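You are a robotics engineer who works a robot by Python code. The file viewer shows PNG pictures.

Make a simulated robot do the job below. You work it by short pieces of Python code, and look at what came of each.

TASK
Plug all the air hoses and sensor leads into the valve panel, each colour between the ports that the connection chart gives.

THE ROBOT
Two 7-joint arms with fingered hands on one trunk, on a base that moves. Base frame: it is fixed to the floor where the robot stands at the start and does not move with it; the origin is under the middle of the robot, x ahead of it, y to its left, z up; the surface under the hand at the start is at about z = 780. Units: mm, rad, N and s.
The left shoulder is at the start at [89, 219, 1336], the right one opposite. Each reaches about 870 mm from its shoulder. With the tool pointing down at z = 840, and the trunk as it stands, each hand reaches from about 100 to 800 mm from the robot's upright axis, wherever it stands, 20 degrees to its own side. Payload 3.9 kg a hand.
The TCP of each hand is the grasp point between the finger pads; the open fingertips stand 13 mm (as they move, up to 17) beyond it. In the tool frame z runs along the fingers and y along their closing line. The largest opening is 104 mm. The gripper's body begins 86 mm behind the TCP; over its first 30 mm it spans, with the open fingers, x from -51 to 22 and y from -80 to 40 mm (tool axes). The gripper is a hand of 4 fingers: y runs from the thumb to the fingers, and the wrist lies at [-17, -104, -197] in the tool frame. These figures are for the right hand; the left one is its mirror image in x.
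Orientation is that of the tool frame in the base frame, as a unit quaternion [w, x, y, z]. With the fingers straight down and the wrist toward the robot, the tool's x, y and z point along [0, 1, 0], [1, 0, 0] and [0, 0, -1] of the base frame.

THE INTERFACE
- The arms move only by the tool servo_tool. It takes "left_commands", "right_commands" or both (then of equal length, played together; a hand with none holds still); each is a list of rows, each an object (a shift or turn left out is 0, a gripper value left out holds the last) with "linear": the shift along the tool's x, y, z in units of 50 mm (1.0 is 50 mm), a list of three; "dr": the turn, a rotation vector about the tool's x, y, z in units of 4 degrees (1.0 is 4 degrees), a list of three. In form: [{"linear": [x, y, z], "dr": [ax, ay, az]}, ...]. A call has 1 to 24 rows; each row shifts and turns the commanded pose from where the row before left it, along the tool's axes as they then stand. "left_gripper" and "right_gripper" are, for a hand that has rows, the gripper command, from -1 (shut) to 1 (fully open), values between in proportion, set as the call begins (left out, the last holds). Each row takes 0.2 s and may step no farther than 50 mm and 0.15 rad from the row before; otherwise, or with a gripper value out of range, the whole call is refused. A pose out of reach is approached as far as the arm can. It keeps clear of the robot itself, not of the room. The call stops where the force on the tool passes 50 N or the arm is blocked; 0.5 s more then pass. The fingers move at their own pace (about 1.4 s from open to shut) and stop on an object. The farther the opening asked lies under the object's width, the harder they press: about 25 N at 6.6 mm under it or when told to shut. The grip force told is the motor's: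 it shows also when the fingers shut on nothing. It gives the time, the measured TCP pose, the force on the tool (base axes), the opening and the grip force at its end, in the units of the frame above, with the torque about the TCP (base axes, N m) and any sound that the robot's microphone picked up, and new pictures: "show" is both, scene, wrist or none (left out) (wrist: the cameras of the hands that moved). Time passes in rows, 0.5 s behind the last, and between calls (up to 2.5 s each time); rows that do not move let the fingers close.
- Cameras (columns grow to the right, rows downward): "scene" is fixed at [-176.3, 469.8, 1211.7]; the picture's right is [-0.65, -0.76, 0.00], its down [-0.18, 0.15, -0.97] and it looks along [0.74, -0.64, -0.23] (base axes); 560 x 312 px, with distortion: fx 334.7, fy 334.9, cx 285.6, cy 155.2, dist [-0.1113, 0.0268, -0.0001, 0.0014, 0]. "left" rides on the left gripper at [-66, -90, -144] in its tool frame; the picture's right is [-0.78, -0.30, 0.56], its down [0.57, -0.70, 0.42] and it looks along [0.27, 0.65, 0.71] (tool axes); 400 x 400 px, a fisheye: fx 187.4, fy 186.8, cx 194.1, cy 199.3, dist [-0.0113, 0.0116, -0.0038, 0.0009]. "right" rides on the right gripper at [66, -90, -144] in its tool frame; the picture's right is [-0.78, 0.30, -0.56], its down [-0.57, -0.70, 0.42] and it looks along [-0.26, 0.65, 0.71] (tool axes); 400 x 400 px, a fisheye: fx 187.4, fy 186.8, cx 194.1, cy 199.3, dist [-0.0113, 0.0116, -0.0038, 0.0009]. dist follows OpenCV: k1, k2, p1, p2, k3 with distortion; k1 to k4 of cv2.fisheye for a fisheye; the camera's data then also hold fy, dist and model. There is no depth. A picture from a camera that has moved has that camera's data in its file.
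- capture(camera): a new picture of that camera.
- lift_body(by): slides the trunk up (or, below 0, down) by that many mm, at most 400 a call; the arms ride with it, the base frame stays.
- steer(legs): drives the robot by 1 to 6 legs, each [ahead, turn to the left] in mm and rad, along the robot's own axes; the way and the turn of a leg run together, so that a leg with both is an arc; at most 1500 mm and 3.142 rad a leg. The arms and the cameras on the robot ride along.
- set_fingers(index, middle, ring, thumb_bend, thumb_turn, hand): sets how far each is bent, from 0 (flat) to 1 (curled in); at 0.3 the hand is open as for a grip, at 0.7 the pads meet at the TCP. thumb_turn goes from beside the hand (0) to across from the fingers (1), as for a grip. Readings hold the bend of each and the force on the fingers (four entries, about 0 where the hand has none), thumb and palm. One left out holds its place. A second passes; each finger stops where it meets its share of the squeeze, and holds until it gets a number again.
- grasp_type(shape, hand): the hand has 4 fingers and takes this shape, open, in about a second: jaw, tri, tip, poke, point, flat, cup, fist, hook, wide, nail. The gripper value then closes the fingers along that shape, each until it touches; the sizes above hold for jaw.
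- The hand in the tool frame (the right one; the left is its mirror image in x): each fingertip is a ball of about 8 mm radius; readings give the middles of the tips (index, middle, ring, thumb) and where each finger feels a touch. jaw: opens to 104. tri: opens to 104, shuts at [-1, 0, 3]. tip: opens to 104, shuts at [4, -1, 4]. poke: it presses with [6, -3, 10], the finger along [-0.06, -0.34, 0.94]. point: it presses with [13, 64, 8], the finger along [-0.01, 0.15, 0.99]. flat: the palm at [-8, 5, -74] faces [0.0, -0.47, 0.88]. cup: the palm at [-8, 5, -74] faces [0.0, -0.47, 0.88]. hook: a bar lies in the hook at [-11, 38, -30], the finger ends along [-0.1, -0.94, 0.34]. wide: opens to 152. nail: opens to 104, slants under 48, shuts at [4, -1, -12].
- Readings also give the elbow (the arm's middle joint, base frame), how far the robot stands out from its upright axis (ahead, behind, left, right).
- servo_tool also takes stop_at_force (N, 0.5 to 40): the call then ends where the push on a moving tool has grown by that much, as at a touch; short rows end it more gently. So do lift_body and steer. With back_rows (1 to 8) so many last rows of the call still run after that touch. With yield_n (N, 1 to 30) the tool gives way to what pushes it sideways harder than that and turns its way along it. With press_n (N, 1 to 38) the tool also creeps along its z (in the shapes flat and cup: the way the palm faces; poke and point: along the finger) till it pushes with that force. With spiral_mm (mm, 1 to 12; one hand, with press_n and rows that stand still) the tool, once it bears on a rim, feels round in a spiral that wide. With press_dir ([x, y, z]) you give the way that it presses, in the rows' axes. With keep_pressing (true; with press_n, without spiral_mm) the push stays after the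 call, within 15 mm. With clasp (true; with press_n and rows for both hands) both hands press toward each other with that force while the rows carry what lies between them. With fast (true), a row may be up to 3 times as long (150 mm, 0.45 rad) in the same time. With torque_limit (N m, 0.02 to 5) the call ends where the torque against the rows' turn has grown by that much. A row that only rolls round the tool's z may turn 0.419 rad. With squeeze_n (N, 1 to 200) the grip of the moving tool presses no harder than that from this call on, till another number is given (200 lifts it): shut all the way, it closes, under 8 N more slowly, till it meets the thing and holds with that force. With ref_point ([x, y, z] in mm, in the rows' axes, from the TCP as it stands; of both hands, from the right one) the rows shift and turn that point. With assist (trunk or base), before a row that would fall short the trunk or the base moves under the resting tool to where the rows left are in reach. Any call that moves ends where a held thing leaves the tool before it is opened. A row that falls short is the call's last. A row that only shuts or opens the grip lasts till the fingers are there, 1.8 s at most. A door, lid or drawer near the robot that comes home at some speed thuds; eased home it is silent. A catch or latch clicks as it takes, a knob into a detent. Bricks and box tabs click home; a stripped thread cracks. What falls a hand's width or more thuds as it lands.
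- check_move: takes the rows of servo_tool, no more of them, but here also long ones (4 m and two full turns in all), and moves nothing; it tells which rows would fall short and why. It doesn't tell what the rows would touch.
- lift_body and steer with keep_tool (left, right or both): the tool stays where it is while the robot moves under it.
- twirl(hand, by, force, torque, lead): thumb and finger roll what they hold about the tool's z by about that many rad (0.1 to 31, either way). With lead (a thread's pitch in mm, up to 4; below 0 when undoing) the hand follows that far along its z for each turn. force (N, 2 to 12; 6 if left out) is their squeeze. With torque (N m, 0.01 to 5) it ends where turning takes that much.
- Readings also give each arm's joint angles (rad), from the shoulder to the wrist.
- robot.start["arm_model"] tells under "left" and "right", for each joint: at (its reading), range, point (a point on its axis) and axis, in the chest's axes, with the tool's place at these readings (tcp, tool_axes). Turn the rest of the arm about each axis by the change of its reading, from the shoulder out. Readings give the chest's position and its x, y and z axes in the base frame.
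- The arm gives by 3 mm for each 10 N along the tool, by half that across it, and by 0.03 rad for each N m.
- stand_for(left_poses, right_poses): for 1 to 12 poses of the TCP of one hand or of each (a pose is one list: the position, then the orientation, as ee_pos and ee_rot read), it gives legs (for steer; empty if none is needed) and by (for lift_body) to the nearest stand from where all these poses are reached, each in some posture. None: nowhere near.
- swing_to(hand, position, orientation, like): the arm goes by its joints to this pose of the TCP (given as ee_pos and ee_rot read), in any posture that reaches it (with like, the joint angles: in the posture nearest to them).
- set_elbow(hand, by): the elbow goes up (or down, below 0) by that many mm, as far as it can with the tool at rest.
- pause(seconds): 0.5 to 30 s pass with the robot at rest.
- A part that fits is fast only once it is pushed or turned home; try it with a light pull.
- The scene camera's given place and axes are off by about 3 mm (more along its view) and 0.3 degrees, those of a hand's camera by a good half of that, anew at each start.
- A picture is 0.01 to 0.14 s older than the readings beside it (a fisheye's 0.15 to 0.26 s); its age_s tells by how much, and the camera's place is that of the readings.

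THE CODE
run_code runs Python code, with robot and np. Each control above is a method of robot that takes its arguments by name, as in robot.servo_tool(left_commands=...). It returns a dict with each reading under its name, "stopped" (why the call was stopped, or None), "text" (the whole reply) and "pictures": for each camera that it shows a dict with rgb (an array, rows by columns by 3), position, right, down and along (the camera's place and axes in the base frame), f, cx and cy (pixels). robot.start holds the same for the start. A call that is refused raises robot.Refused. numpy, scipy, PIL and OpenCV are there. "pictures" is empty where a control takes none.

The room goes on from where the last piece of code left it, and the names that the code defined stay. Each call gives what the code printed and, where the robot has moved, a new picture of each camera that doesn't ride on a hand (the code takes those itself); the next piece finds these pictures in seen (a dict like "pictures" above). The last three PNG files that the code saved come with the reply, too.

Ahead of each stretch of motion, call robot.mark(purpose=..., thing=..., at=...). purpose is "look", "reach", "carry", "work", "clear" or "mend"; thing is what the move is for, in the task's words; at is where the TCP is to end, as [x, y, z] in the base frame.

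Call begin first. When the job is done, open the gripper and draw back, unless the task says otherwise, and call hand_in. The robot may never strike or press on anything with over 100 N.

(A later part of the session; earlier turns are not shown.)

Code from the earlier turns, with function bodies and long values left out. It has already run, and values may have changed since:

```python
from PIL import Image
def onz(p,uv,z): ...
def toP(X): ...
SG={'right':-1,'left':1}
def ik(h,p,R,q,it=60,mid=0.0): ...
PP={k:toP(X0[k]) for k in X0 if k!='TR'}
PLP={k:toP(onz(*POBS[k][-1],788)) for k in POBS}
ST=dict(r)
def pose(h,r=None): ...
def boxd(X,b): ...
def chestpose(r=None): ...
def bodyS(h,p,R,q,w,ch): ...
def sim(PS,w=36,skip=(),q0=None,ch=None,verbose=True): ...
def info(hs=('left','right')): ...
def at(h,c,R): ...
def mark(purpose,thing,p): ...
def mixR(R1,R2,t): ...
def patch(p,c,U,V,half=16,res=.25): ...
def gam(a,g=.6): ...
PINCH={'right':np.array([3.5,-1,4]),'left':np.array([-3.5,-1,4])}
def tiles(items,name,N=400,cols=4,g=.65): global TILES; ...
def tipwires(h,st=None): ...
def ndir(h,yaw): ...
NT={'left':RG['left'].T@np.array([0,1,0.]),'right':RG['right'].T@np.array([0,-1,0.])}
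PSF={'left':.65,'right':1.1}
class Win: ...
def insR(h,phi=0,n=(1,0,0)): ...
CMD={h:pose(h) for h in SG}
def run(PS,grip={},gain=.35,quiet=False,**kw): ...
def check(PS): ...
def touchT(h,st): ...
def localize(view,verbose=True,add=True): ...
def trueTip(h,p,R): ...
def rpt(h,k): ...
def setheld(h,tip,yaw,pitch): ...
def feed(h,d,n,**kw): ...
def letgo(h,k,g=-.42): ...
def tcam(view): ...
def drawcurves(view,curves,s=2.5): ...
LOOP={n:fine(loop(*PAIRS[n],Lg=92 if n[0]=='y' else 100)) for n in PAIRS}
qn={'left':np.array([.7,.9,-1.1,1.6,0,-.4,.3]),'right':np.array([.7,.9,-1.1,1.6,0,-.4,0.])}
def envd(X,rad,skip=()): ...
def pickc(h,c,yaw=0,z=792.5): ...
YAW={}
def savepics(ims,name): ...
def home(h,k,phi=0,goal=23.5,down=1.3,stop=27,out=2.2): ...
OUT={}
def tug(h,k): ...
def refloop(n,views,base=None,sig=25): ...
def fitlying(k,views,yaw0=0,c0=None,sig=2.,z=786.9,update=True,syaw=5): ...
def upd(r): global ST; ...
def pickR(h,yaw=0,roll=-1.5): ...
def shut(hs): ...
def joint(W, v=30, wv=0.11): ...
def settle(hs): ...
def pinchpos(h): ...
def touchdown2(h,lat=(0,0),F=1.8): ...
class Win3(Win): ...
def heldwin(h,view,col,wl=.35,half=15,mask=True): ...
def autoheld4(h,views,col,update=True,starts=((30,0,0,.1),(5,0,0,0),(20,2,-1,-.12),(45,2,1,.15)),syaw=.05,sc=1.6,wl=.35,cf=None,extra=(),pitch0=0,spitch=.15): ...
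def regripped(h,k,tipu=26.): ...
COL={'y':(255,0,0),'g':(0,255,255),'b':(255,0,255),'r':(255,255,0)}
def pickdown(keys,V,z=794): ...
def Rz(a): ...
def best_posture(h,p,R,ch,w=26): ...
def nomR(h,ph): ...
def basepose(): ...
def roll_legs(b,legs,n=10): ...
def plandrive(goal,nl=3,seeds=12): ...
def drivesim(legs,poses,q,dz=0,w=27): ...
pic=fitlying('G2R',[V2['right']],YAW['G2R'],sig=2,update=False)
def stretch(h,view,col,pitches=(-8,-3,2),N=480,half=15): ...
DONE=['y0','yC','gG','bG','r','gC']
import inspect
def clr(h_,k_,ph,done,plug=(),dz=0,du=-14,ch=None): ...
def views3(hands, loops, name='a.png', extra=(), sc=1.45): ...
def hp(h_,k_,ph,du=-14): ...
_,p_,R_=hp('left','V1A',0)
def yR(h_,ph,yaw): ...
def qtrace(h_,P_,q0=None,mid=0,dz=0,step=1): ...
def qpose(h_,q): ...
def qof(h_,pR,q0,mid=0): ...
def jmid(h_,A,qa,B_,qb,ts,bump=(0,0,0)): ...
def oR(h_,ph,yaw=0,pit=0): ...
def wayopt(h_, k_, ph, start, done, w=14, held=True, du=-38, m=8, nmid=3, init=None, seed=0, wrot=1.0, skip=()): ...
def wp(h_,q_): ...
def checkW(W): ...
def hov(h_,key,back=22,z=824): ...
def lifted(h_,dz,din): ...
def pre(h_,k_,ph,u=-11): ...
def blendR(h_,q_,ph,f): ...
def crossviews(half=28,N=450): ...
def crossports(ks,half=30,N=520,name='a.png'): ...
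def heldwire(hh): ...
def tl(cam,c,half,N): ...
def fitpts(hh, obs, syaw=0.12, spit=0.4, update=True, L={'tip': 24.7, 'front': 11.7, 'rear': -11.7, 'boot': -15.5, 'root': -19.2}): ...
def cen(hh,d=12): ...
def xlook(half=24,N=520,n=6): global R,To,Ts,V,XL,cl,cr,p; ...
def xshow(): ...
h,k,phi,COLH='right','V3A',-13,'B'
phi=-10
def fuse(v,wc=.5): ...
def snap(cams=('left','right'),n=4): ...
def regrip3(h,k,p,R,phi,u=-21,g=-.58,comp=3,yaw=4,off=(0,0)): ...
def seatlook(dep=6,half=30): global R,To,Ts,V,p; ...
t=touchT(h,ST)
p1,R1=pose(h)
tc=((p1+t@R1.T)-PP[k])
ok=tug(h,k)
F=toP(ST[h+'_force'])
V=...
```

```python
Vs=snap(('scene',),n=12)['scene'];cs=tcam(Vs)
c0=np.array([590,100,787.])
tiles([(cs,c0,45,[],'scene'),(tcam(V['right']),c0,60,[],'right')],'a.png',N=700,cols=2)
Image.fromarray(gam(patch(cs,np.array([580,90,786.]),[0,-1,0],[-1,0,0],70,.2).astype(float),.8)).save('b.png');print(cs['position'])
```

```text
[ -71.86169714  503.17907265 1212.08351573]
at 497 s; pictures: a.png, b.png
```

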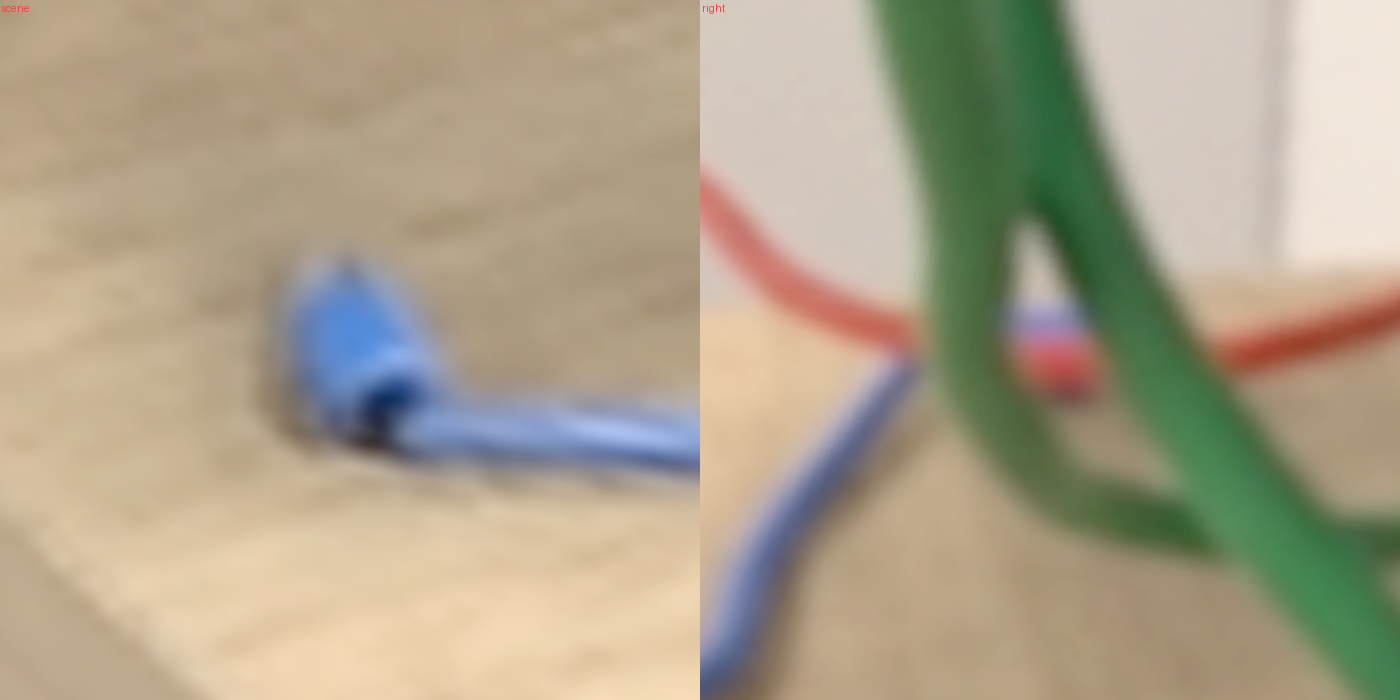

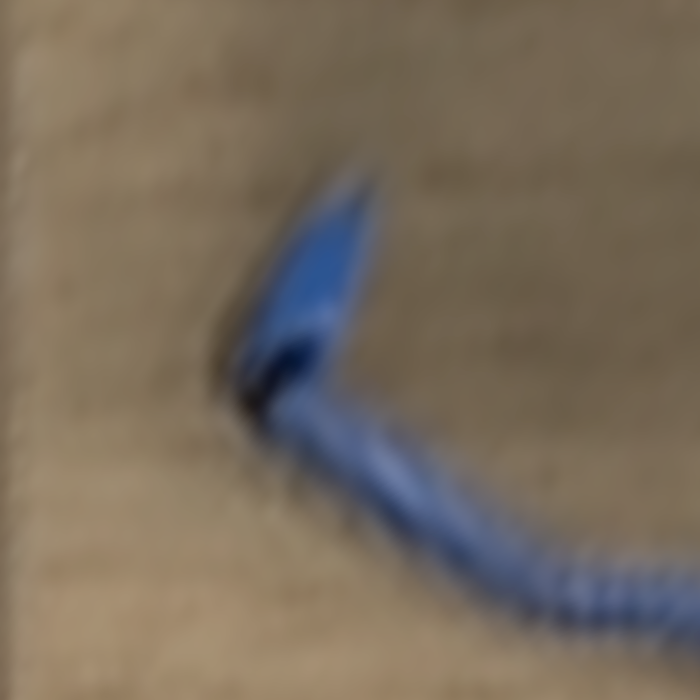

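```python
PLP['BxL']=np.array([591,101,786.9]);YAW['BxL']=100.
pic=fitlying('BxL',[Vs],100,sig=6,syaw=25);savepics([pic],'b.png')
refloop('r',[V['left'],V['right'],Vs],base=LOOP['r'],sig=8)
for roll in (-1.5,):
    R_=pickR('left',YAW['BxL'],roll);p_,_=at('left',pickc('left',PLP['BxL'],YAW['BxL'],790),R_)
    sc,mg,dc,q=best_posture('left',p_,R_,chestpose());X,rad,nh=bodyS('left',p_,R_,q,24,chestpose());D=envd(X,rad);print(mg,q.round(2),sorted([(round(v.min()),k_,int(v.argmin())) for k_,v in D.items()])[:4])
    print(qof('left',(p_,R_),ST['left_joint angles']).round(2))
views3([('left',p_,R_)],DONE,'a.png')
```

```text
Traceback (most recent call last):
  File "code294", line 2, in <module>
    pic=fitlying('BxL',[Vs],100,sig=6,syaw=25);savepics([pic],'b.png')
  File "code75", line 5, in fitlying
    wins=[Win(tcam(v),c0,k[0],half=22) for v in views]
          ~~~^^^^^^^^^^^^^^^^^^^^^^^^^
KeyError: 'scene'
at 497 s; pictures: none, as the robot has not moved
```

```python
print(PSF);PSF['scene']=.7
try:
    pic=fitlying('BxL',[Vs],100,sig=6,syaw=25);savepics([pic],'b.png')
except Exception as e: print('ERR',repr(e))
refloop('r',[V['left'],V['right'],Vs],base=LOOP['r'],sig=8)
R_=pickR('left',YAW['BxL']);p_,_=at('left',pickc('left',PLP['BxL'],YAW['BxL'],790),R_)
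sc,mg,dc,q=best_posture('left',p_,R_,chestpose());X,rad,nh=bodyS('left',p_,R_,q,24,chestpose());D=envd(X,rad);print(mg,q.round(2),sorted([(round(v.min()),k_,int(v.argmin())) for k_,v in D.items()])[:4])
print(qof('left',(p_,R_),ST['left_joint angles']).round(2))
views3([('left',p_,R_)],DONE,'a.png')
```

```text
{'left': 0.65, 'right': 1.1}
BxL [594.3 107.5 786.7] moved [ 3.3  6.5 -0.2] yaw 99.3 cost 145
r [ 0. -1. -3. -3. -0. -3.  0.  0. -1.] [[682, 79, 995], [623, 87, 972], [568, 97, 929], [530, 91, 888], [519, 64, 855], [542, 23, 833], [588, -3, 832], [632, -4, 844], [682, 1, 854]]
-9 [ 0.66  0.63 -2.57  0.03  1.43  1.49 -0.06] [(-2, 'table', 10), (6, '~r', 40), (117, 'P', 36), (125, 'footL', 10)]
[ 0.76  0.68  0.26  0.12  1.54 -1.48 -2.93]
at 497 s; pictures: b.png, a.png
```

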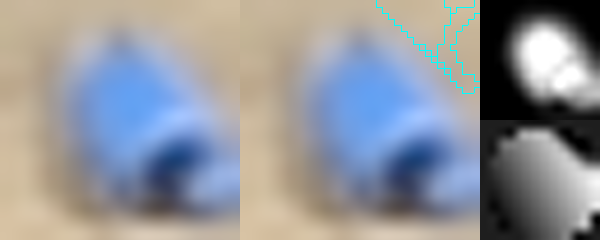

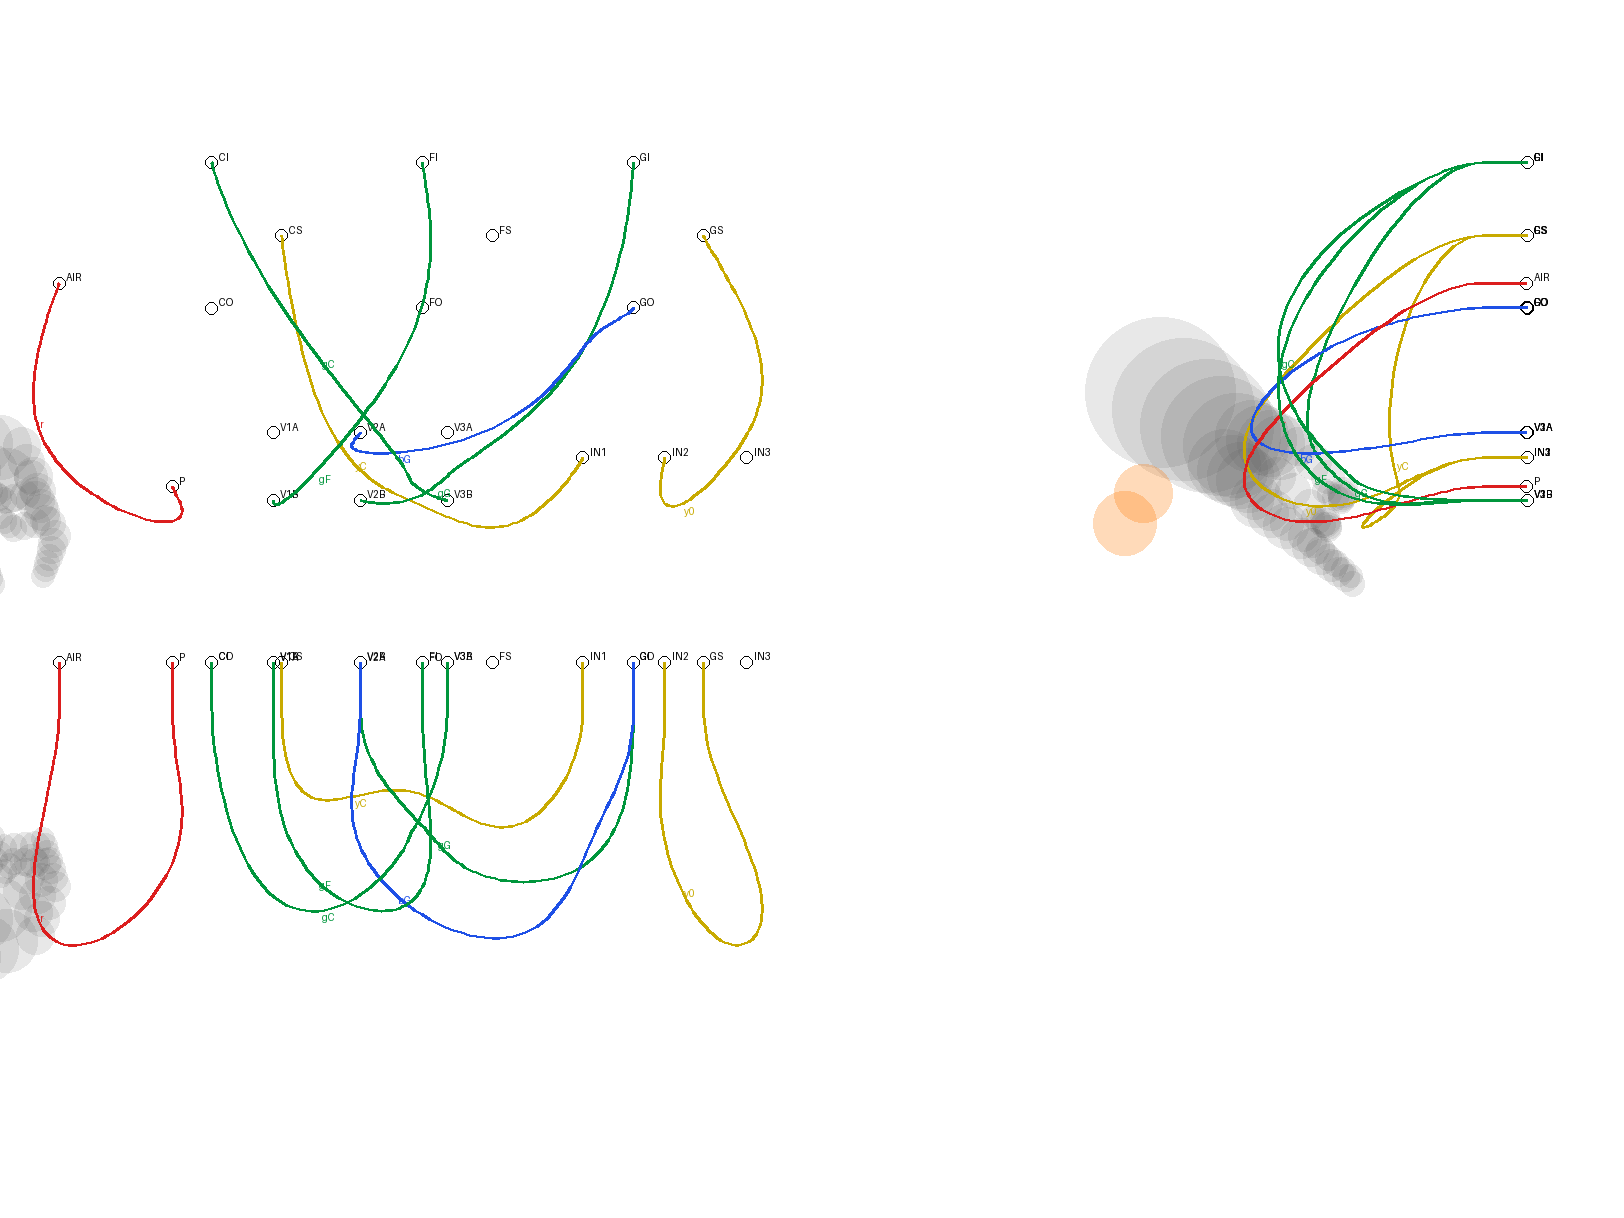

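```python
Tsn=tl(cs,c0,45,700)
def onzT(T,xy,z): return onz(T[0],T[1](np.array(xy,float)),z)
rear,front,root=onzT(Tsn,(366,392),786.9),onzT(Tsn,(332,318),786.9),onzT(Tsn,(395,425),786);print(rear.round(),front.round(),root.round())
d_=front-rear;PLP['BxL']=(rear+front)/2;YAW['BxL']=np.degrees(np.arctan2(d_[0],d_[1]));print(PLP['BxL'],YAW['BxL'],np.linalg.norm(d_))
def pk(h_,key): return at(h_,pickc(h_,PLP[key],YAW[key],790),pickR(h_,YAW[key]))
TT={'Bx':('left',)+pk('left','BxL'),'CO':hp('left','CO',26),'B2L':('left',)+pk('left','B2L'),'B2R':('right',)+pk('right','B2R'),'Y3L':('left',)+pk('left','Y3L'),'Y3R':('right',)+pk('right','Y3R'),'V1A':hp('left','V1A',3),'FO':hp('right','FO',-45),'FSl':hp('left','FS',-20),'IN3':hp('right','IN3',20),'V3A':hp('right','V3A',-10)}
def both_post(h_,p_,R_,ch):
    out=[]
    for q0 in ([.5,.7,-.3,1.1,1.9,-.9,-2.1],[.5,.7,-.3,1.1,-1.2,.9,1.],qn[h_],[.7,.3,-1.6,1.4,-.2,-1.7,1.3],[0,.3,-1.,1.9,2,1.7,-2.4]):
        q,e,mg,_=ik(h_,ch[1].T@(p_-ch[0]),ch[1].T@R_,q0,mid=.02,it=50)
        if e<2:
            X,rad,nh=bodyS(h_,p_,R_,q,24,ch);Xc=(X-ch[0])@ch[1];dc=boxd(Xc,[-120,125,-150,150,-225,100])-rad;dc[nh:nh+3]=999
            out.append((round(min(mg,.6)+min(dc.min()-15,0)/100,2),q))
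    return max(out,key=lambda x:x[0]) if out else (-9,None)
def scan2(stands,keys):
    for th,u_,s_,z_ in stands:
        ch=(np.array([u_,s_,z_],float),Rz(th));print((th,u_,s_,z_),' '.join('%s:%.2f'%(k_,both_post(*TT[k_],ch)[0]) for k_ in keys))
print(chestpose()[0],basepose())
scan2([(8.3,39,-426,1290),(8.3,39,-426,1200),(8.3,39,-426,1140),(25,39,-426,1220),(35,25,-426,1220),(2,47,-232,1290),(2,47,-232,1220),(10,35,-300,1250)],list(TT))
```

```text
[580. 104. 787.] [599.  97. 787.] [572. 104. 786.]
[589.19588447 100.63884747 786.9       ] 108.86882504597989 20.21908071074775
[  40.76909631 -425.51034157 1290.5       ] [  40.63923254 -426.09611918    0.14483384]
(8.3, 39, -426, 1290) Bx:-9.00 CO:0.60 B2L:0.60 B2R:-0.01 Y3L:0.60 Y3R:0.01 V1A:0.60 FO:0.23 FSl:0.60 IN3:0.60 V3A:0.55
(8.3, 39, -426, 1200) Bx:-9.00 CO:0.60 B2L:0.49 B2R:-0.13 Y3L:0.56 Y3R:-0.11 V1A:0.60 FO:0.38 FSl:0.60 IN3:0.60 V3A:0.60
(8.3, 39, -426, 1140) Bx:0.40 CO:0.60 B2L:0.30 B2R:-0.28 Y3L:0.38 Y3R:-0.29 V1A:0.60 FO:0.43 FSl:0.60 IN3:0.60 V3A:0.60
(25, 39, -426, 1220) Bx:-9.00 CO:0.56 B2L:0.60 B2R:-0.17 Y3L:0.60 Y3R:-0.03 V1A:0.60 FO:0.60 FSl:0.60 IN3:0.60 V3A:0.60
(35, 25, -426, 1220) Bx:-9.00 CO:-9.00 B2L:0.60 B2R:-0.24 Y3L:0.60 Y3R:-0.01 V1A:-9.00 FO:0.60 FSl:0.60 IN3:0.60 V3A:0.60
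(2, 47, -232, 1290) Bx:0.60 CO:0.60 B2L:0.54 B2R:0.57 Y3L:0.55 Y3R:0.59 V1A:0.60 FO:0.60 FSl:0.60 IN3:0.60 V3A:0.60
(2, 47, -232, 1220) Bx:0.60 CO:0.60 B2L:0.54 B2R:0.50 Y3L:0.53 Y3R:0.55 V1A:0.60 FO:0.60 FSl:0.60 IN3:0.60 V3A:0.60
(10, 35, -300, 1250) Bx:0.60 CO:0.60 B2L:0.60 B2R:0.52 Y3L:0.60 Y3R:0.49 V1A:0.60 FO:0.60 FSl:0.60 IN3:0.60 V3A:0.60
at 497 s; pictures: none, as the robot has not moved
```

```python
for hh in SG: CMD[hh]=pose(hh)
scan2([(6,42,-265,1290),(6,42,-280,1290)],['Bx','B2L','B2R','Y3L','Y3R','FO','IN3'])
goal=np.array([42,-265,np.radians(6)])
L3=plandrive(goal,3);L4=plandrive(goal,4,seeds=8)
Wl=[at('left',(650,-20,977),mixR(CMD['left'][1],nomR('left',30),.5)),at('left',(590,-10,975),nomR('left',26)),at('left',(520,-5,970),nomR('left',18)),at('left',(450,5,960),nomR('left',10))]
Wr=[at('right',(684,-191,908),CMD['right'][1]),at('right',(630,-222,935),nomR('right',-11)),at('right',(555,-250,960),yR('right',-11,4)),at('right',(460,-285,975),yR('right',-10,6))]
PS=joint({'left':Wl,'right':Wr},v=32,wv=.1);q=sim(PS,w=24,skip=('V3A',));check(PS)
for L_ in (L3,L4): drivesim(L_,{'left':Wl[-1],'right':Wr[-1]},q)
```

```text
(6, 42, -265, 1290) Bx:0.60 B2L:0.58 B2R:0.54 Y3L:0.60 Y3R:0.55 FO:0.60 IN3:0.60
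(6, 42, -280, 1290) Bx:0.60 B2L:0.60 B2R:0.56 Y3L:0.60 Y3R:0.53 FO:0.60 IN3:0.60
5.25 [[-30.95, -1.02], [-325.57, 0.31], [285.09, 0.67]] [[12.97, -415.48, -0.88], [-230.55, -201.37, -0.57], [41.92, -265.18, 0.1]]
5.25 [[-30.95, -1.02], [-325.57, 0.31], [285.09, 0.67]] [[12.97, -415.48, -0.88], [-230.55, -201.37, -0.57], [41.92, -265.18, 0.1]]
4.7 [[-21.54, -0.72], [-249.45, -0.0], [-16.51, 0.6], [247.13, 0.08]] [[20.05, -421.57, -0.58], [-188.95, -285.39, -0.58], [-204.59, -280.94, 0.02], [41.96, -265.14, 0.1]]
4.7 [[-21.54, -0.72], [-249.45, -0.0], [-16.51, 0.6], [247.13, 0.08]] [[20.05, -421.57, -0.58], [-188.95, -285.39, -0.58], [-204.59, -280.94, 0.02], [41.96, -265.14, 0.1]]
left n 11 ikerr 0 margin (np.float64(0.49), 7, 5) q [-0.45  1.1   0.22  1.86  2.36 -0.88 -2.22] [('~gC', (7.2, 2, 7)), ('CI', (22.4, 0, 38)), ('~yC', (26.7, 0, 4)), ('CS', (26.9, 0, 4))]
right n 11 ikerr 0 margin (np.float64(0.42), 0, 2) q [ 0.45  0.39 -1.33  2.06 -0.43 -1.3   0.14] [('~gF', (-4.3, 3, 44)), ('~bG', (8.8, 6, 10)), ('~gG', (11.6, 6, 10)), ('FO', (13.8, 0, 36))]
arm-arm (99, 0)
check: every row is in reach
[(('left', '~gG'), (-29, 9)), (('left', '~gF'), (-17, 7)), (('left', '~y0'), (-4, 8)), (('left', '~bG'), (1, 6)), (('left', 'GI'), (7, 10)), (('left', '~gC'), (7, 3))] (232, 30)
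[(('left', '~gF'), (-18, 10)), (('left', '~bG'), (-12, 9)), (('left', '~gG'), (-10, 9)), (('left', '~y0'), (0, 10)), (('left', '~gC'), (1, 4)), (('left', 'FI'), (45, 10))] (215, 33)
at 497 s; pictures: scene
```

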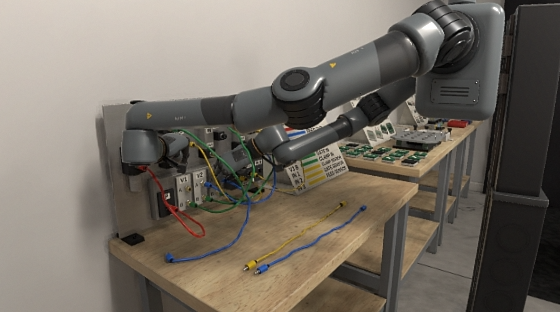

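```python
Wl=[at('left',(650,-20,977),mixR(CMD['left'][1],nomR('left',30),.5)),at('left',(590,-10,977),nomR('left',26)),at('left',(520,-10,978),nomR('left',18)),at('left',(435,-50,975),yR('left',10,-6))]
PS=joint({'left':Wl,'right':Wr},v=32,wv=.1);q=sim(PS,w=24,skip=('V3A',));t=check(PS)
legs=[[-70,-.72],[-215,0],[-10,.62],[252,.06]];print(roll_legs(basepose(),legs)[10::10].round(2))
drivesim(legs,{'left':Wl[-1],'right':Wr[-1]},q)
```

```text
left n 11 ikerr 0 margin (np.float64(0.48), 7, 5) q [-0.51  1.13  0.23  2.02  2.36 -0.87 -2.19] [('~gC', (7.3, 2, 7)), ('CI', (22.5, 0, 38)), ('~yC', (26.7, 0, 4)), ('CS', (27.0, 0, 4))]
right n 11 ikerr 0 margin (np.float64(0.42), 0, 2) q [ 0.45  0.39 -1.33  2.06 -0.43 -1.3   0.14] [('~gF', (-4.3, 3, 44)), ('~bG', (8.8, 6, 10)), ('~gG', (11.6, 6, 10)), ('FO', (13.8, 0, 36))]
arm-arm (99, 0)
check: every row is in reach
[[ -26.29 -411.47   -0.58]
 [-206.7  -294.51   -0.58]
 [-216.2  -291.93    0.04]
 [  35.06 -273.1     0.1 ]]
[(('left', '~bG'), (30, 7)), (('left', '~gF'), (34, 5)), (('left', '~y0'), (35, 10)), (('left', '~gG'), (36, 8)), (('left', '~gC'), (51, 3)), (('right', '~gC'), (76, 40))] (233, 36)
at 497 s; pictures: scene
```

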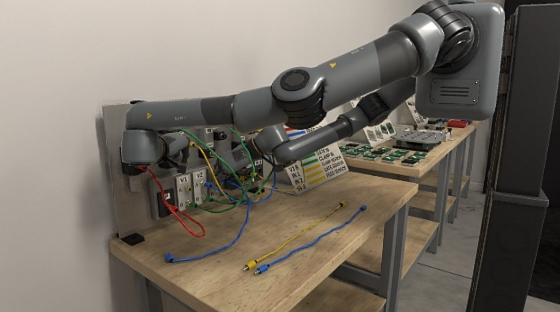

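```python
mark('clear','hands out of the hose loops',Wr[-1][0])
r=run(PS,grip={'left':-.53,'right':-.53});info()
if not r['stopped']:
    b0=basepose();e=roll_legs(b0,legs)[-1];pe=np.r_[e[:2],0]+Rz(np.degrees(e[2]-b0[2]))@(CMD['left'][0]-np.r_[b0[:2],0])
    mark('mend','fallen blue plug: stand within its reach',pe)
    r=upd(robot.steer(legs=legs))
    for hh in SG: CMD[hh]=pose(hh)
    print(basepose(),chestpose()[0]);info()
    V=snap(('left','right','scene'),n=4)
    for c in ('left','right'): localize(V[c],add=False)
    C=[(LOOP[n][::2],COL[n[0]]) for n in DONE]
    Image.fromarray(np.hstack([np.array(drawcurves(V[c],C,2)) for c in ('left','right')])).save('c.png')
```

```text
left end err [0.8 0.6 1.5] [ 0.26 -0.   -0.05]
right end err [-1.1  0.5  1.7] [-0.12  0.21  0.51]
left pinch [435.8 -49.3 976.5] F [ 0.4 -0.2  0.8] w 22.4 gf 0.1 tips [-8.4, 19.8, 5.4] [-0.2, -20.7, 3.5] ff [0.0, 0.0, 0.0, 0.0, 0.0, 0.1] q [-0.5   1.1   0.24  2.02  2.33 -0.89 -2.17]
right pinch [ 458.9 -284.5  976.7] F [-1.   0.3 -0.8] w 25.6 gf 0.1 tips [9.2, 20.0, 3.1] [-0.4, -20.9, 2.8] ff [0.1, 0.0, 0.0, 0.1, 0.0, 0.0] q [ 0.46  0.39 -1.34  2.06 -0.42 -1.31  0.14]
[  32.48113408 -272.07957646    0.11083384] [  33.76044555 -270.92920167 1291.1       ]
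left pinch [437.7  94.1 975.6] F [-0.2 -0.2 -0.7] w 22.4 gf 0.0 tips [-8.4, 19.8, 5.4] [-0.2, -20.7, 3.5] ff [0.1, 0.1, 0.1, 0.0, 0.0, 0.1] q [-0.5   1.11  0.24  2.01  2.34 -0.88 -2.18]
right pinch [ 456.3 -141.   975.7] F [-0.4 -0.3 -0.2] w 25.6 gf 0.1 tips [9.2, 20.0, 3.1] [-0.4, -20.9, 2.8] ff [0.1, 0.1, 0.0, 0.0, 0.1, 0.1] q [ 0.45  0.39 -1.34  2.06 -0.42 -1.31  0.15]
loc v321 [0. 0. 0. 0. 0. 0.] {} rms 0.0
loc v322 [0. 0. 0. 0. 0. 0.] {} rms 0.0
at 507 s; pictures: scene, c.png
```

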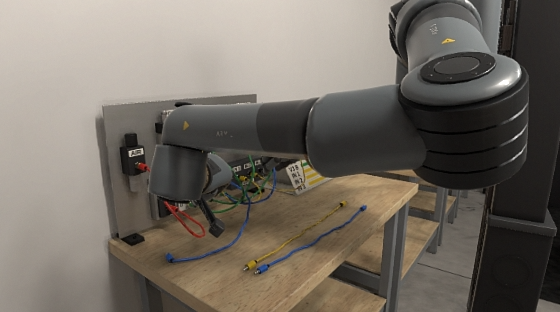

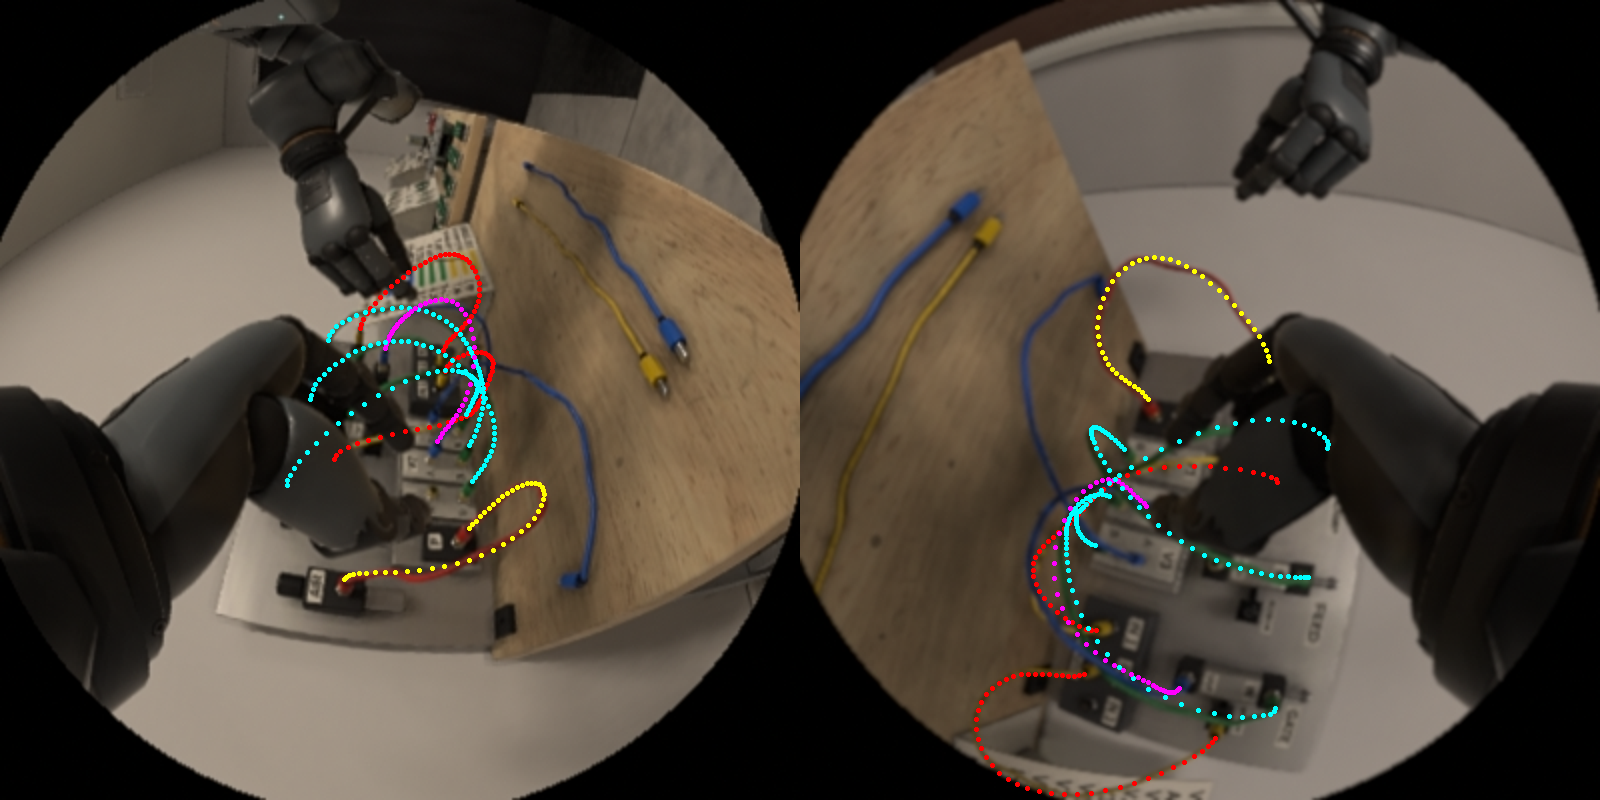

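```python
pic=fitlying('BxL',[V['left']],YAW['BxL'],sig=5,syaw=15);savepics([pic],'b.png')
refloop('bG',[V['left'],V['right']],base=LOOP['bG'],sig=12)
yw=YAW['BxL'];Rk=pickR('left',yw);ck=pickc('left',PLP['BxL'],yw,814)-20*ndir('left',yw)+[0,3,0]
Wl=[at('left',(450,135,905),mixR(CMD['left'][1],Rk,.6)),at('left',(510,135,835),Rk),at('left',ck,Rk)]
PS=joint({'left':Wl},v=32,wv=.1);q=sim(PS,w=24);check(PS)
qtrace('left',PS['left'],step=3)
print(qof('left',pk('left','BxL'),q['left']).round(2),qof('left',pk('left','BxL'),q['left'],mid=.02).round(2));checkW({'left':Wl+[pk('left','BxL')]})
```

```text
BxL [583.6 101.1 786.7] moved [-5.6  0.4 -0.2] yaw 107.8 cost 123
bG [  3.  -9. -25.   5.  -3.  -3.  -4.  -5.  -2.] [[682, -128, 891], [631, -127, 880], [586, -138, 863], [546, -179, 857], [531, -233, 877], [551, -272, 914], [590, -295, 947], [632, -310, 967], [682, -317, 978]]
left n 9 ikerr 0 margin (np.float64(0.45), 7, 7) q [ 0.24  0.79 -0.25  1.16  2.05 -1.15 -2.55] [('~r', (-0.2, 8, 38)), ('table', (22.3, 8, 10)), ('P', (142.9, 8, 0)), ('footL', (153.0, 8, 10))]
arm-arm (162, 0)
check: every row is in reach
0 [438. 105. 962.] [-0.47  1.1   0.22  1.95  2.34 -0.93 -2.23] e0 m0.53 ch207
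3 [458. 135. 887.] [-0.23  1.02  0.01  1.65  2.23 -1.08 -2.43] e0 m0.58 ch199
6 [523. 132. 828.] [ 0.1   0.87 -0.18  1.29  2.1  -1.16 -2.54] e0 m0.46 ch176
8 [562. 111. 814.] [ 0.24  0.79 -0.25  1.16  2.05 -1.15 -2.55] e0 m0.45 ch161
[ 0.35  0.7  -0.27  0.97  2.02 -1.17 -2.62] [ 0.31  0.59 -0.06  0.99  1.79 -1.26 -2.58]
every row is in reach
at 507 s; pictures: scene, b.png
```

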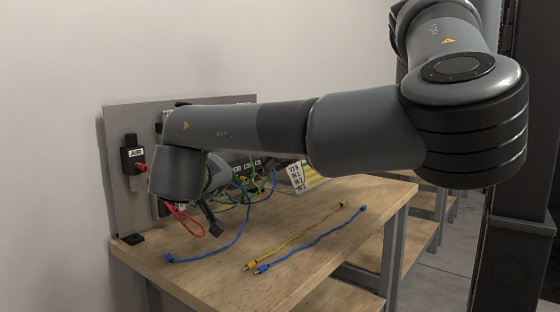

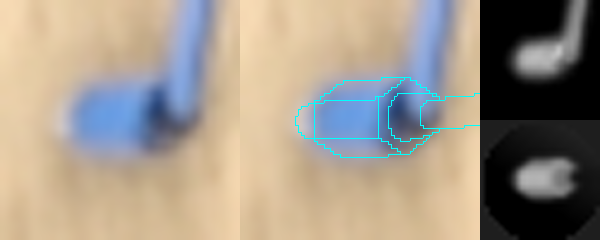

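```python
mark('mend','fallen blue plug on the bench',Wl[-1][0])
r=run(PS);info(['left'])
V=snap(('left',),n=4);V['left']['true']=V['left']['tool']
pic=fitlying('BxL',[V['left']],YAW['BxL'],sig=4,syaw=10);savepics([pic],'a.png')
Image.fromarray(np.array(Image.fromarray(gam(V['left']['rgb'].astype(float),.8)).resize((800,800),Image.LANCZOS))).save('c.png')
Image.fromarray(gam(patch(tcam(V['left']),PLP['BxL'],[0,-1,0],[-1,0,0],40,.15).astype(float),.8)).save('b.png')
```

```text
left end err [ 0.6 -2.   0.4] [ 0.03 -0.08  0.07]
left pinch [562.8 109.  814.4] F [-0.2  0.1 -0.8] w 22.4 gf 0.1 tips [-8.4, 19.8, 5.4] [-0.2, -20.7, 3.5] ff [0.0, 0.0, 0.1, 0.0, 0.0, 0.0] q [ 0.24  0.77 -0.23  1.16  2.02 -1.15 -2.54]
BxL [585.9  99.5 786.7] moved [ 2.2 -1.6 -0.2] yaw 104.2 cost 104
at 509 s; pictures: scene, a.png, c.png, b.png
```

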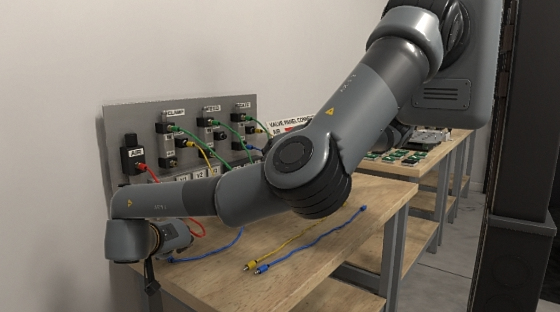

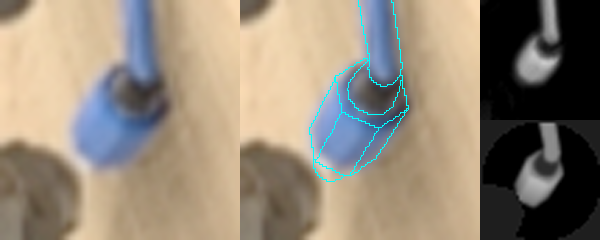

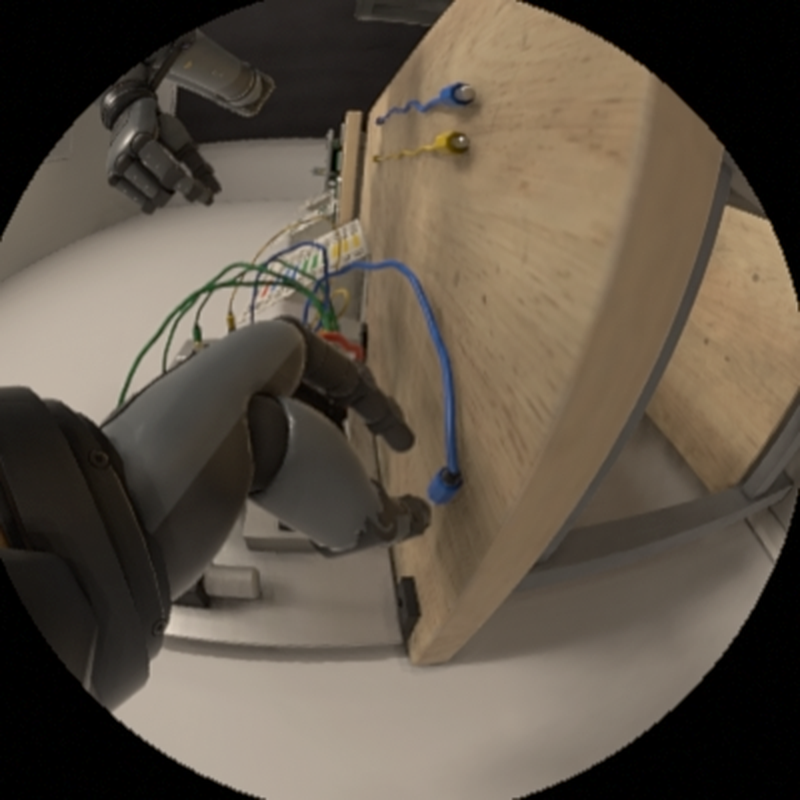

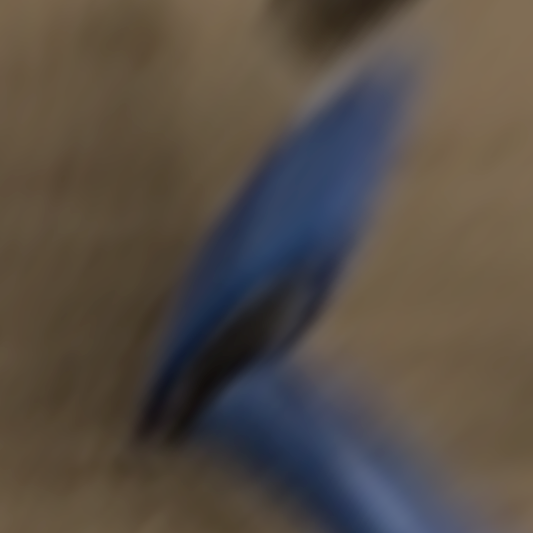

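```python
YAW['BxL']=105.5;mark('reach','fallen blue plug on the bench',pk('left','BxL')[0])
lat=pickdown(['BxL'],V,794.5);print(lat)
if np.abs(lat['left']).max()<5:
    touchdown2('left',lat['left']*.75,F=2.5)
    if min(t[2] for t in tipwires('left'))<791:
        shut(['left']);ok=settle(['left']);print(ok)
        V2=snap(['left'],n=2);w=autoheld4('left',[V2['left']],'B')[0];savepics([w.pic(300)],'b.png')
```

```text
left end err [-0.9 -1.2  0.7] [ 0.07 -0.15 -0.32]
BxL [586.4  99.  786.5] moved [ 0.5 -0.5 -0.4] yaw 103.8 cost 129
left lat [ 1.6 -0.4]
{'left': array([ 1.55625335, -0.36612567])}
>> stopped in row 5 (left hand): the force on the tool changed by as much as was asked; the commanded pose now lies on the row's line, as far along as the tool got
left pinch [584.  102.1 790. ] F [ 0.2 -0.6  1.5] w 22.5 gf 0.0 tips [-8.4, 19.8, 5.4] [-0.2, -20.7, 3.5] ff [0.0, 0.1, 0.0, 0.1, 1.7, 0.1] q [ 0.33  0.68 -0.24  1.    1.98 -1.14 -2.59]
[[579.6, 81.2, 789.7], [588.8, 121.5, 789.0]]
left pinch [583.7  99.9 790.6] F [-0.4  0.5  0.5] w 9.9 gf 11.2 tips [-7.9, 9.8, 4.6] [2.0, -13.4, 2.3] ff [10.7, 0.0, 0.0, 0.0, 10.7, 0.0] q [ 0.33  0.68 -0.24  1.    1.98 -1.14 -2.59]
left touch [[-5.5, 5.0, 4.0], None, None, [1.1, -8.9, 1.9]]
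left pinch [584.9 101.6 792.2] F [ 0.4  0.  -0.6] w 9.9 gf 11.4 tips [-7.9, 9.8, 4.6] [2.0, -13.4, 2.3] ff [10.7, 0.1, 0.0, 0.1, 10.8, 0.0] q [ 0.32  0.69 -0.24  1.01  1.98 -1.13 -2.58]
left touch [[-5.4, 4.7, 3.9], None, None, [-1.3, -8.9, 2.4]]
True
left [326] c [ 1.9  1.3 -2.1] yaw -0.8 pitch -0.7 roll 34 tip [27.9  1.  -2.4] cost 108 | touch [[0.0, -5.9, -0.1], [-0.5, 8.3, 1.2]] | alt [(108, [27.8, 1.1, -1.8]), (109, [27.9, 1.0, -4.2]), (110, [27.9, 1.0, -4.4])]
at 514 s; pictures: scene, a.png, b.png
```

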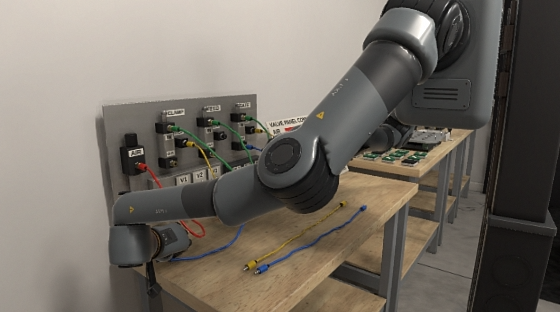

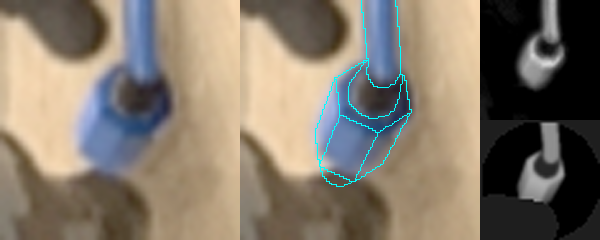

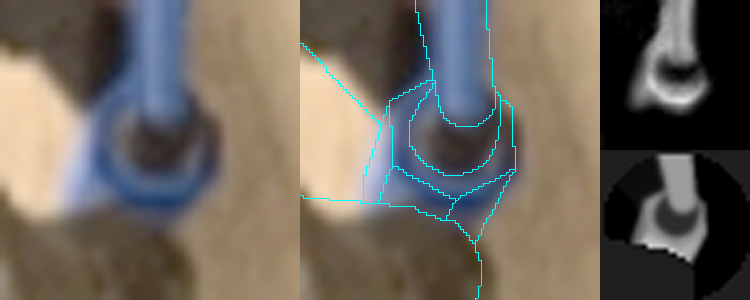

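```python
h,k,phi,COLH='left','CO',25,'B'
setheld(h,[28,.5,0],-1,4)
p0,R0=CMD[h];pin=pinchpos(h)
Wl=[at(h,pin+[-10,2,10],R0),at(h,(505,112,820),mixR(R0,nomR(h,0),.3)),at(h,(465,78,878),nomR(h,8)),at(h,(484,15,942),nomR(h,17)),at(h,(570,-16,964),nomR(h,23)),at(h,(628,-23,973),nomR(h,25)),pre(h,k,phi,-13)]
PS=joint({h:Wl},v=27,wv=.1);q=sim(PS,w=12,skip=('CO',));t=check(PS)
print([round(np.linalg.norm(a+b@PINCH[h]-17*b@NT[h]-[545,-180,865])) for a,b in PS[h]])
if 'every row' in t:
    mark('carry','blue hose plug to CLAMP OUT',Wl[-1][0])
    r=run(PS);info([h])
    V=snap((h,),n=2);p,R=localize(V[h]);w=autoheld4(h,[V[h]],'B',pitch0=.12,spitch=.25)[0]
    print('tip-port',(trueTip(h,p,R)[0]-PP[k]).round(1),trueTip(h,p,R)[1].round(3))
    savepics([w.pic(400),stretch(h,V[h],'B',pitches=(0,8,16,24),N=400)],'a.png')
    Image.fromarray(np.array(Image.fromarray(gam(V['left']['rgb'].astype(float),.8)).resize((800,800),Image.LANCZOS))).save('c.png')
```

```text
left n 19 ikerr 0 margin (np.float64(0.44), 10, 4) q [ 0.38  0.82 -0.37  1.56  2.06 -0.64 -1.74] [('~r', (-4.6, 1, 38)), ('~gC', (-1.8, 18, 9)), ('table', (8.5, 0, 10)), ('CI', (19.1, 18, 37))]
arm-arm (75, 11)
check: every row is in reach
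[296, 297, 300, 304, 301, 291, 278, 264, 248, 232, 221, 209, 198, 192, 191, 196, 203, 215, 221]
left end err [-0.5  1.2  0.9] [-0.47 -0.25  0.24]
left pinch [671.7 -25.1 980.7] F [-0.1  0.7 -0.5] w 8.1 gf 11.4 tips [-8.0, 8.5, 4.0] [4.4, -13.4, 1.1] ff [11.9, 0.0, 0.0, 0.1, 11.9, 0.0] q [ 0.37  0.8  -0.36  1.55  2.05 -0.64 -1.74]
loc v327 [0. 0. 0. 0. 0. 0.] {} rms 0.0
left [327] c [ 0.7  2.1 -1.4] yaw 2.8 pitch 12.9 roll 29 tip [26.   3.4  4.4] cost 193 | touch [[0.2, -6.6, 0.1], [0.7, 9.4, 3.1]] | alt [(193, [26.0, 2.6, 3.8]), (194, [25.8, 2.8, 3.4]), (197, [26.4, 3.2, 3.5])]
tip-port [-15.1   6.    3.6] [0.985 0.13  0.117]
at 519 s; pictures: scene, a.png, c.png
```

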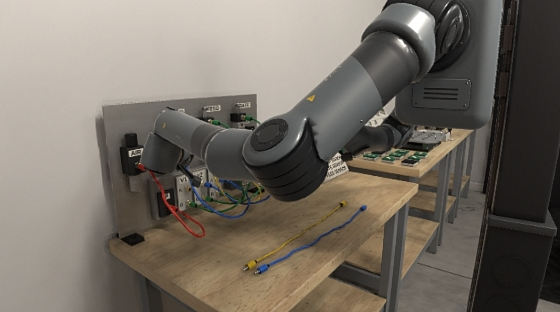

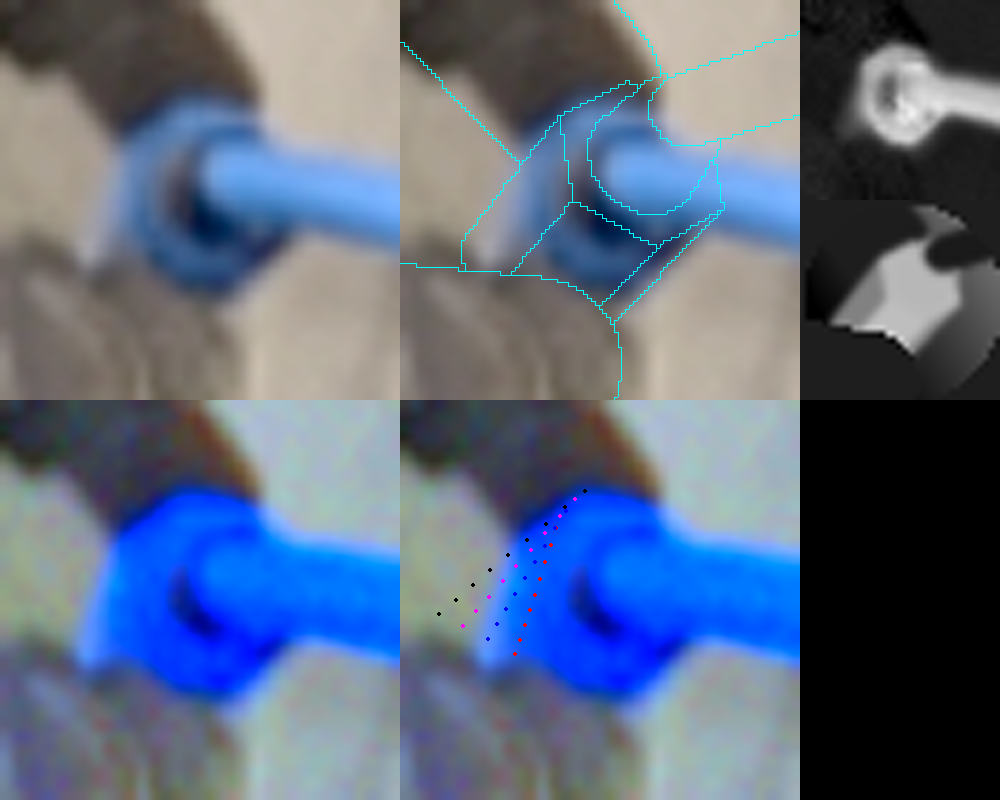

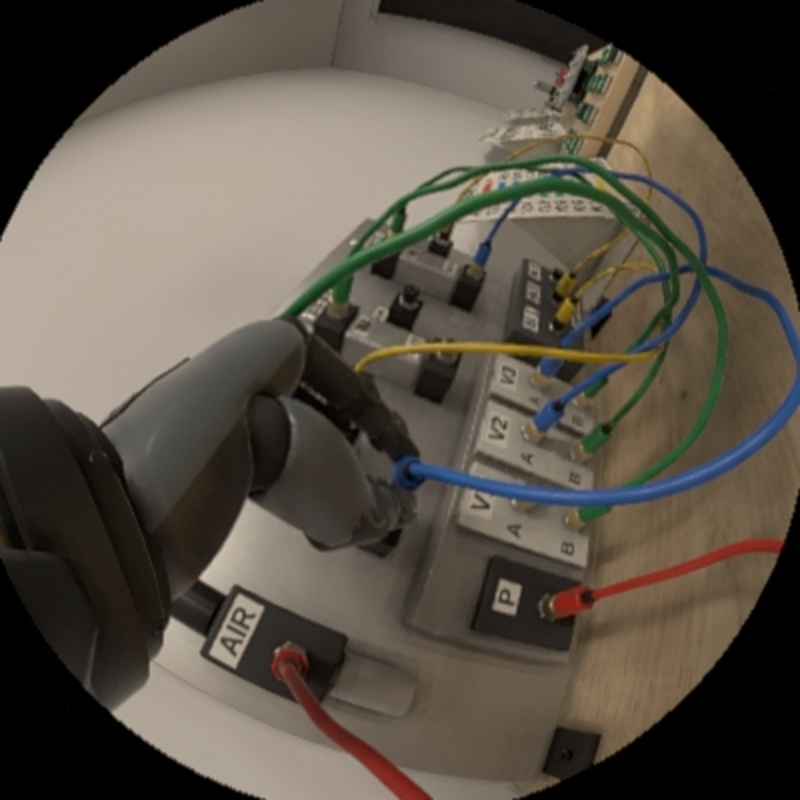

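```python
import dis,io
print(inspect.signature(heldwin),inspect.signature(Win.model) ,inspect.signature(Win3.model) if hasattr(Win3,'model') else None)
b=io.StringIO();dis.dis(autoheld4,file=b);t=[l for l in b.getvalue().split('\n') if any(x in l for x in ('LOAD_CONST','LOAD_GLOBAL','STORE_FAST','LOAD_DEREF','LOAD_FAST','STORE_DEREF','Disassembly','LOAD_ATTR','LOAD_METHOD'))]
import re
print(' '.join((re.findall(r'\((.*)\)',l) or ['|'])[0].replace('NULL + ','').replace(' + NULL','').replace('NULL|self + ','')[:24]+('=' if 'STORE' in l else '') for l in t)[:7000])
```

```text
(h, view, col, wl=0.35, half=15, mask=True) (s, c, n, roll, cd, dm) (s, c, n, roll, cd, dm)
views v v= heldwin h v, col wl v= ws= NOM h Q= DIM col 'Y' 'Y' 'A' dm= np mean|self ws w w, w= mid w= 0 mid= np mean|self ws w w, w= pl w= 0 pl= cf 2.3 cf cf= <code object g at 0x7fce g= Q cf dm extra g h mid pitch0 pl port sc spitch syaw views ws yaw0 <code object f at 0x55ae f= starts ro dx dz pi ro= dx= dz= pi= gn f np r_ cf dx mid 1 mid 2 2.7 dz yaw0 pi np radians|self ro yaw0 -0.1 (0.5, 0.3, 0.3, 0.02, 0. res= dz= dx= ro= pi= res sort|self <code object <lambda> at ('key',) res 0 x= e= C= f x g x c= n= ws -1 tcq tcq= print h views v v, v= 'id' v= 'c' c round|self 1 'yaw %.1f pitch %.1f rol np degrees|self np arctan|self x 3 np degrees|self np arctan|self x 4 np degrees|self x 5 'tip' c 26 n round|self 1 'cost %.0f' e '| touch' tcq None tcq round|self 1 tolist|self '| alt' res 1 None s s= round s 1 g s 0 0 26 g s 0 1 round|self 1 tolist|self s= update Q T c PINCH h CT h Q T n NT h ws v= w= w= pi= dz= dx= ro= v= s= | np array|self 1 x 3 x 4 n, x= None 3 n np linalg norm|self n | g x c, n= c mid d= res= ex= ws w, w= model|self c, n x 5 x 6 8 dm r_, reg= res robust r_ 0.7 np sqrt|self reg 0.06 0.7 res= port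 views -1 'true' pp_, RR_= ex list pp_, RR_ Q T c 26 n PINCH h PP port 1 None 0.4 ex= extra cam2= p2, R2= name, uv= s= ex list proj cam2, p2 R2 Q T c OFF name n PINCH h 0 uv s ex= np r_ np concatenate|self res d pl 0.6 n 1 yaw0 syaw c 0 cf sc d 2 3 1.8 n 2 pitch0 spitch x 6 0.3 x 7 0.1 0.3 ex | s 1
at 519 s; pictures: none, as the robot has not moved
```

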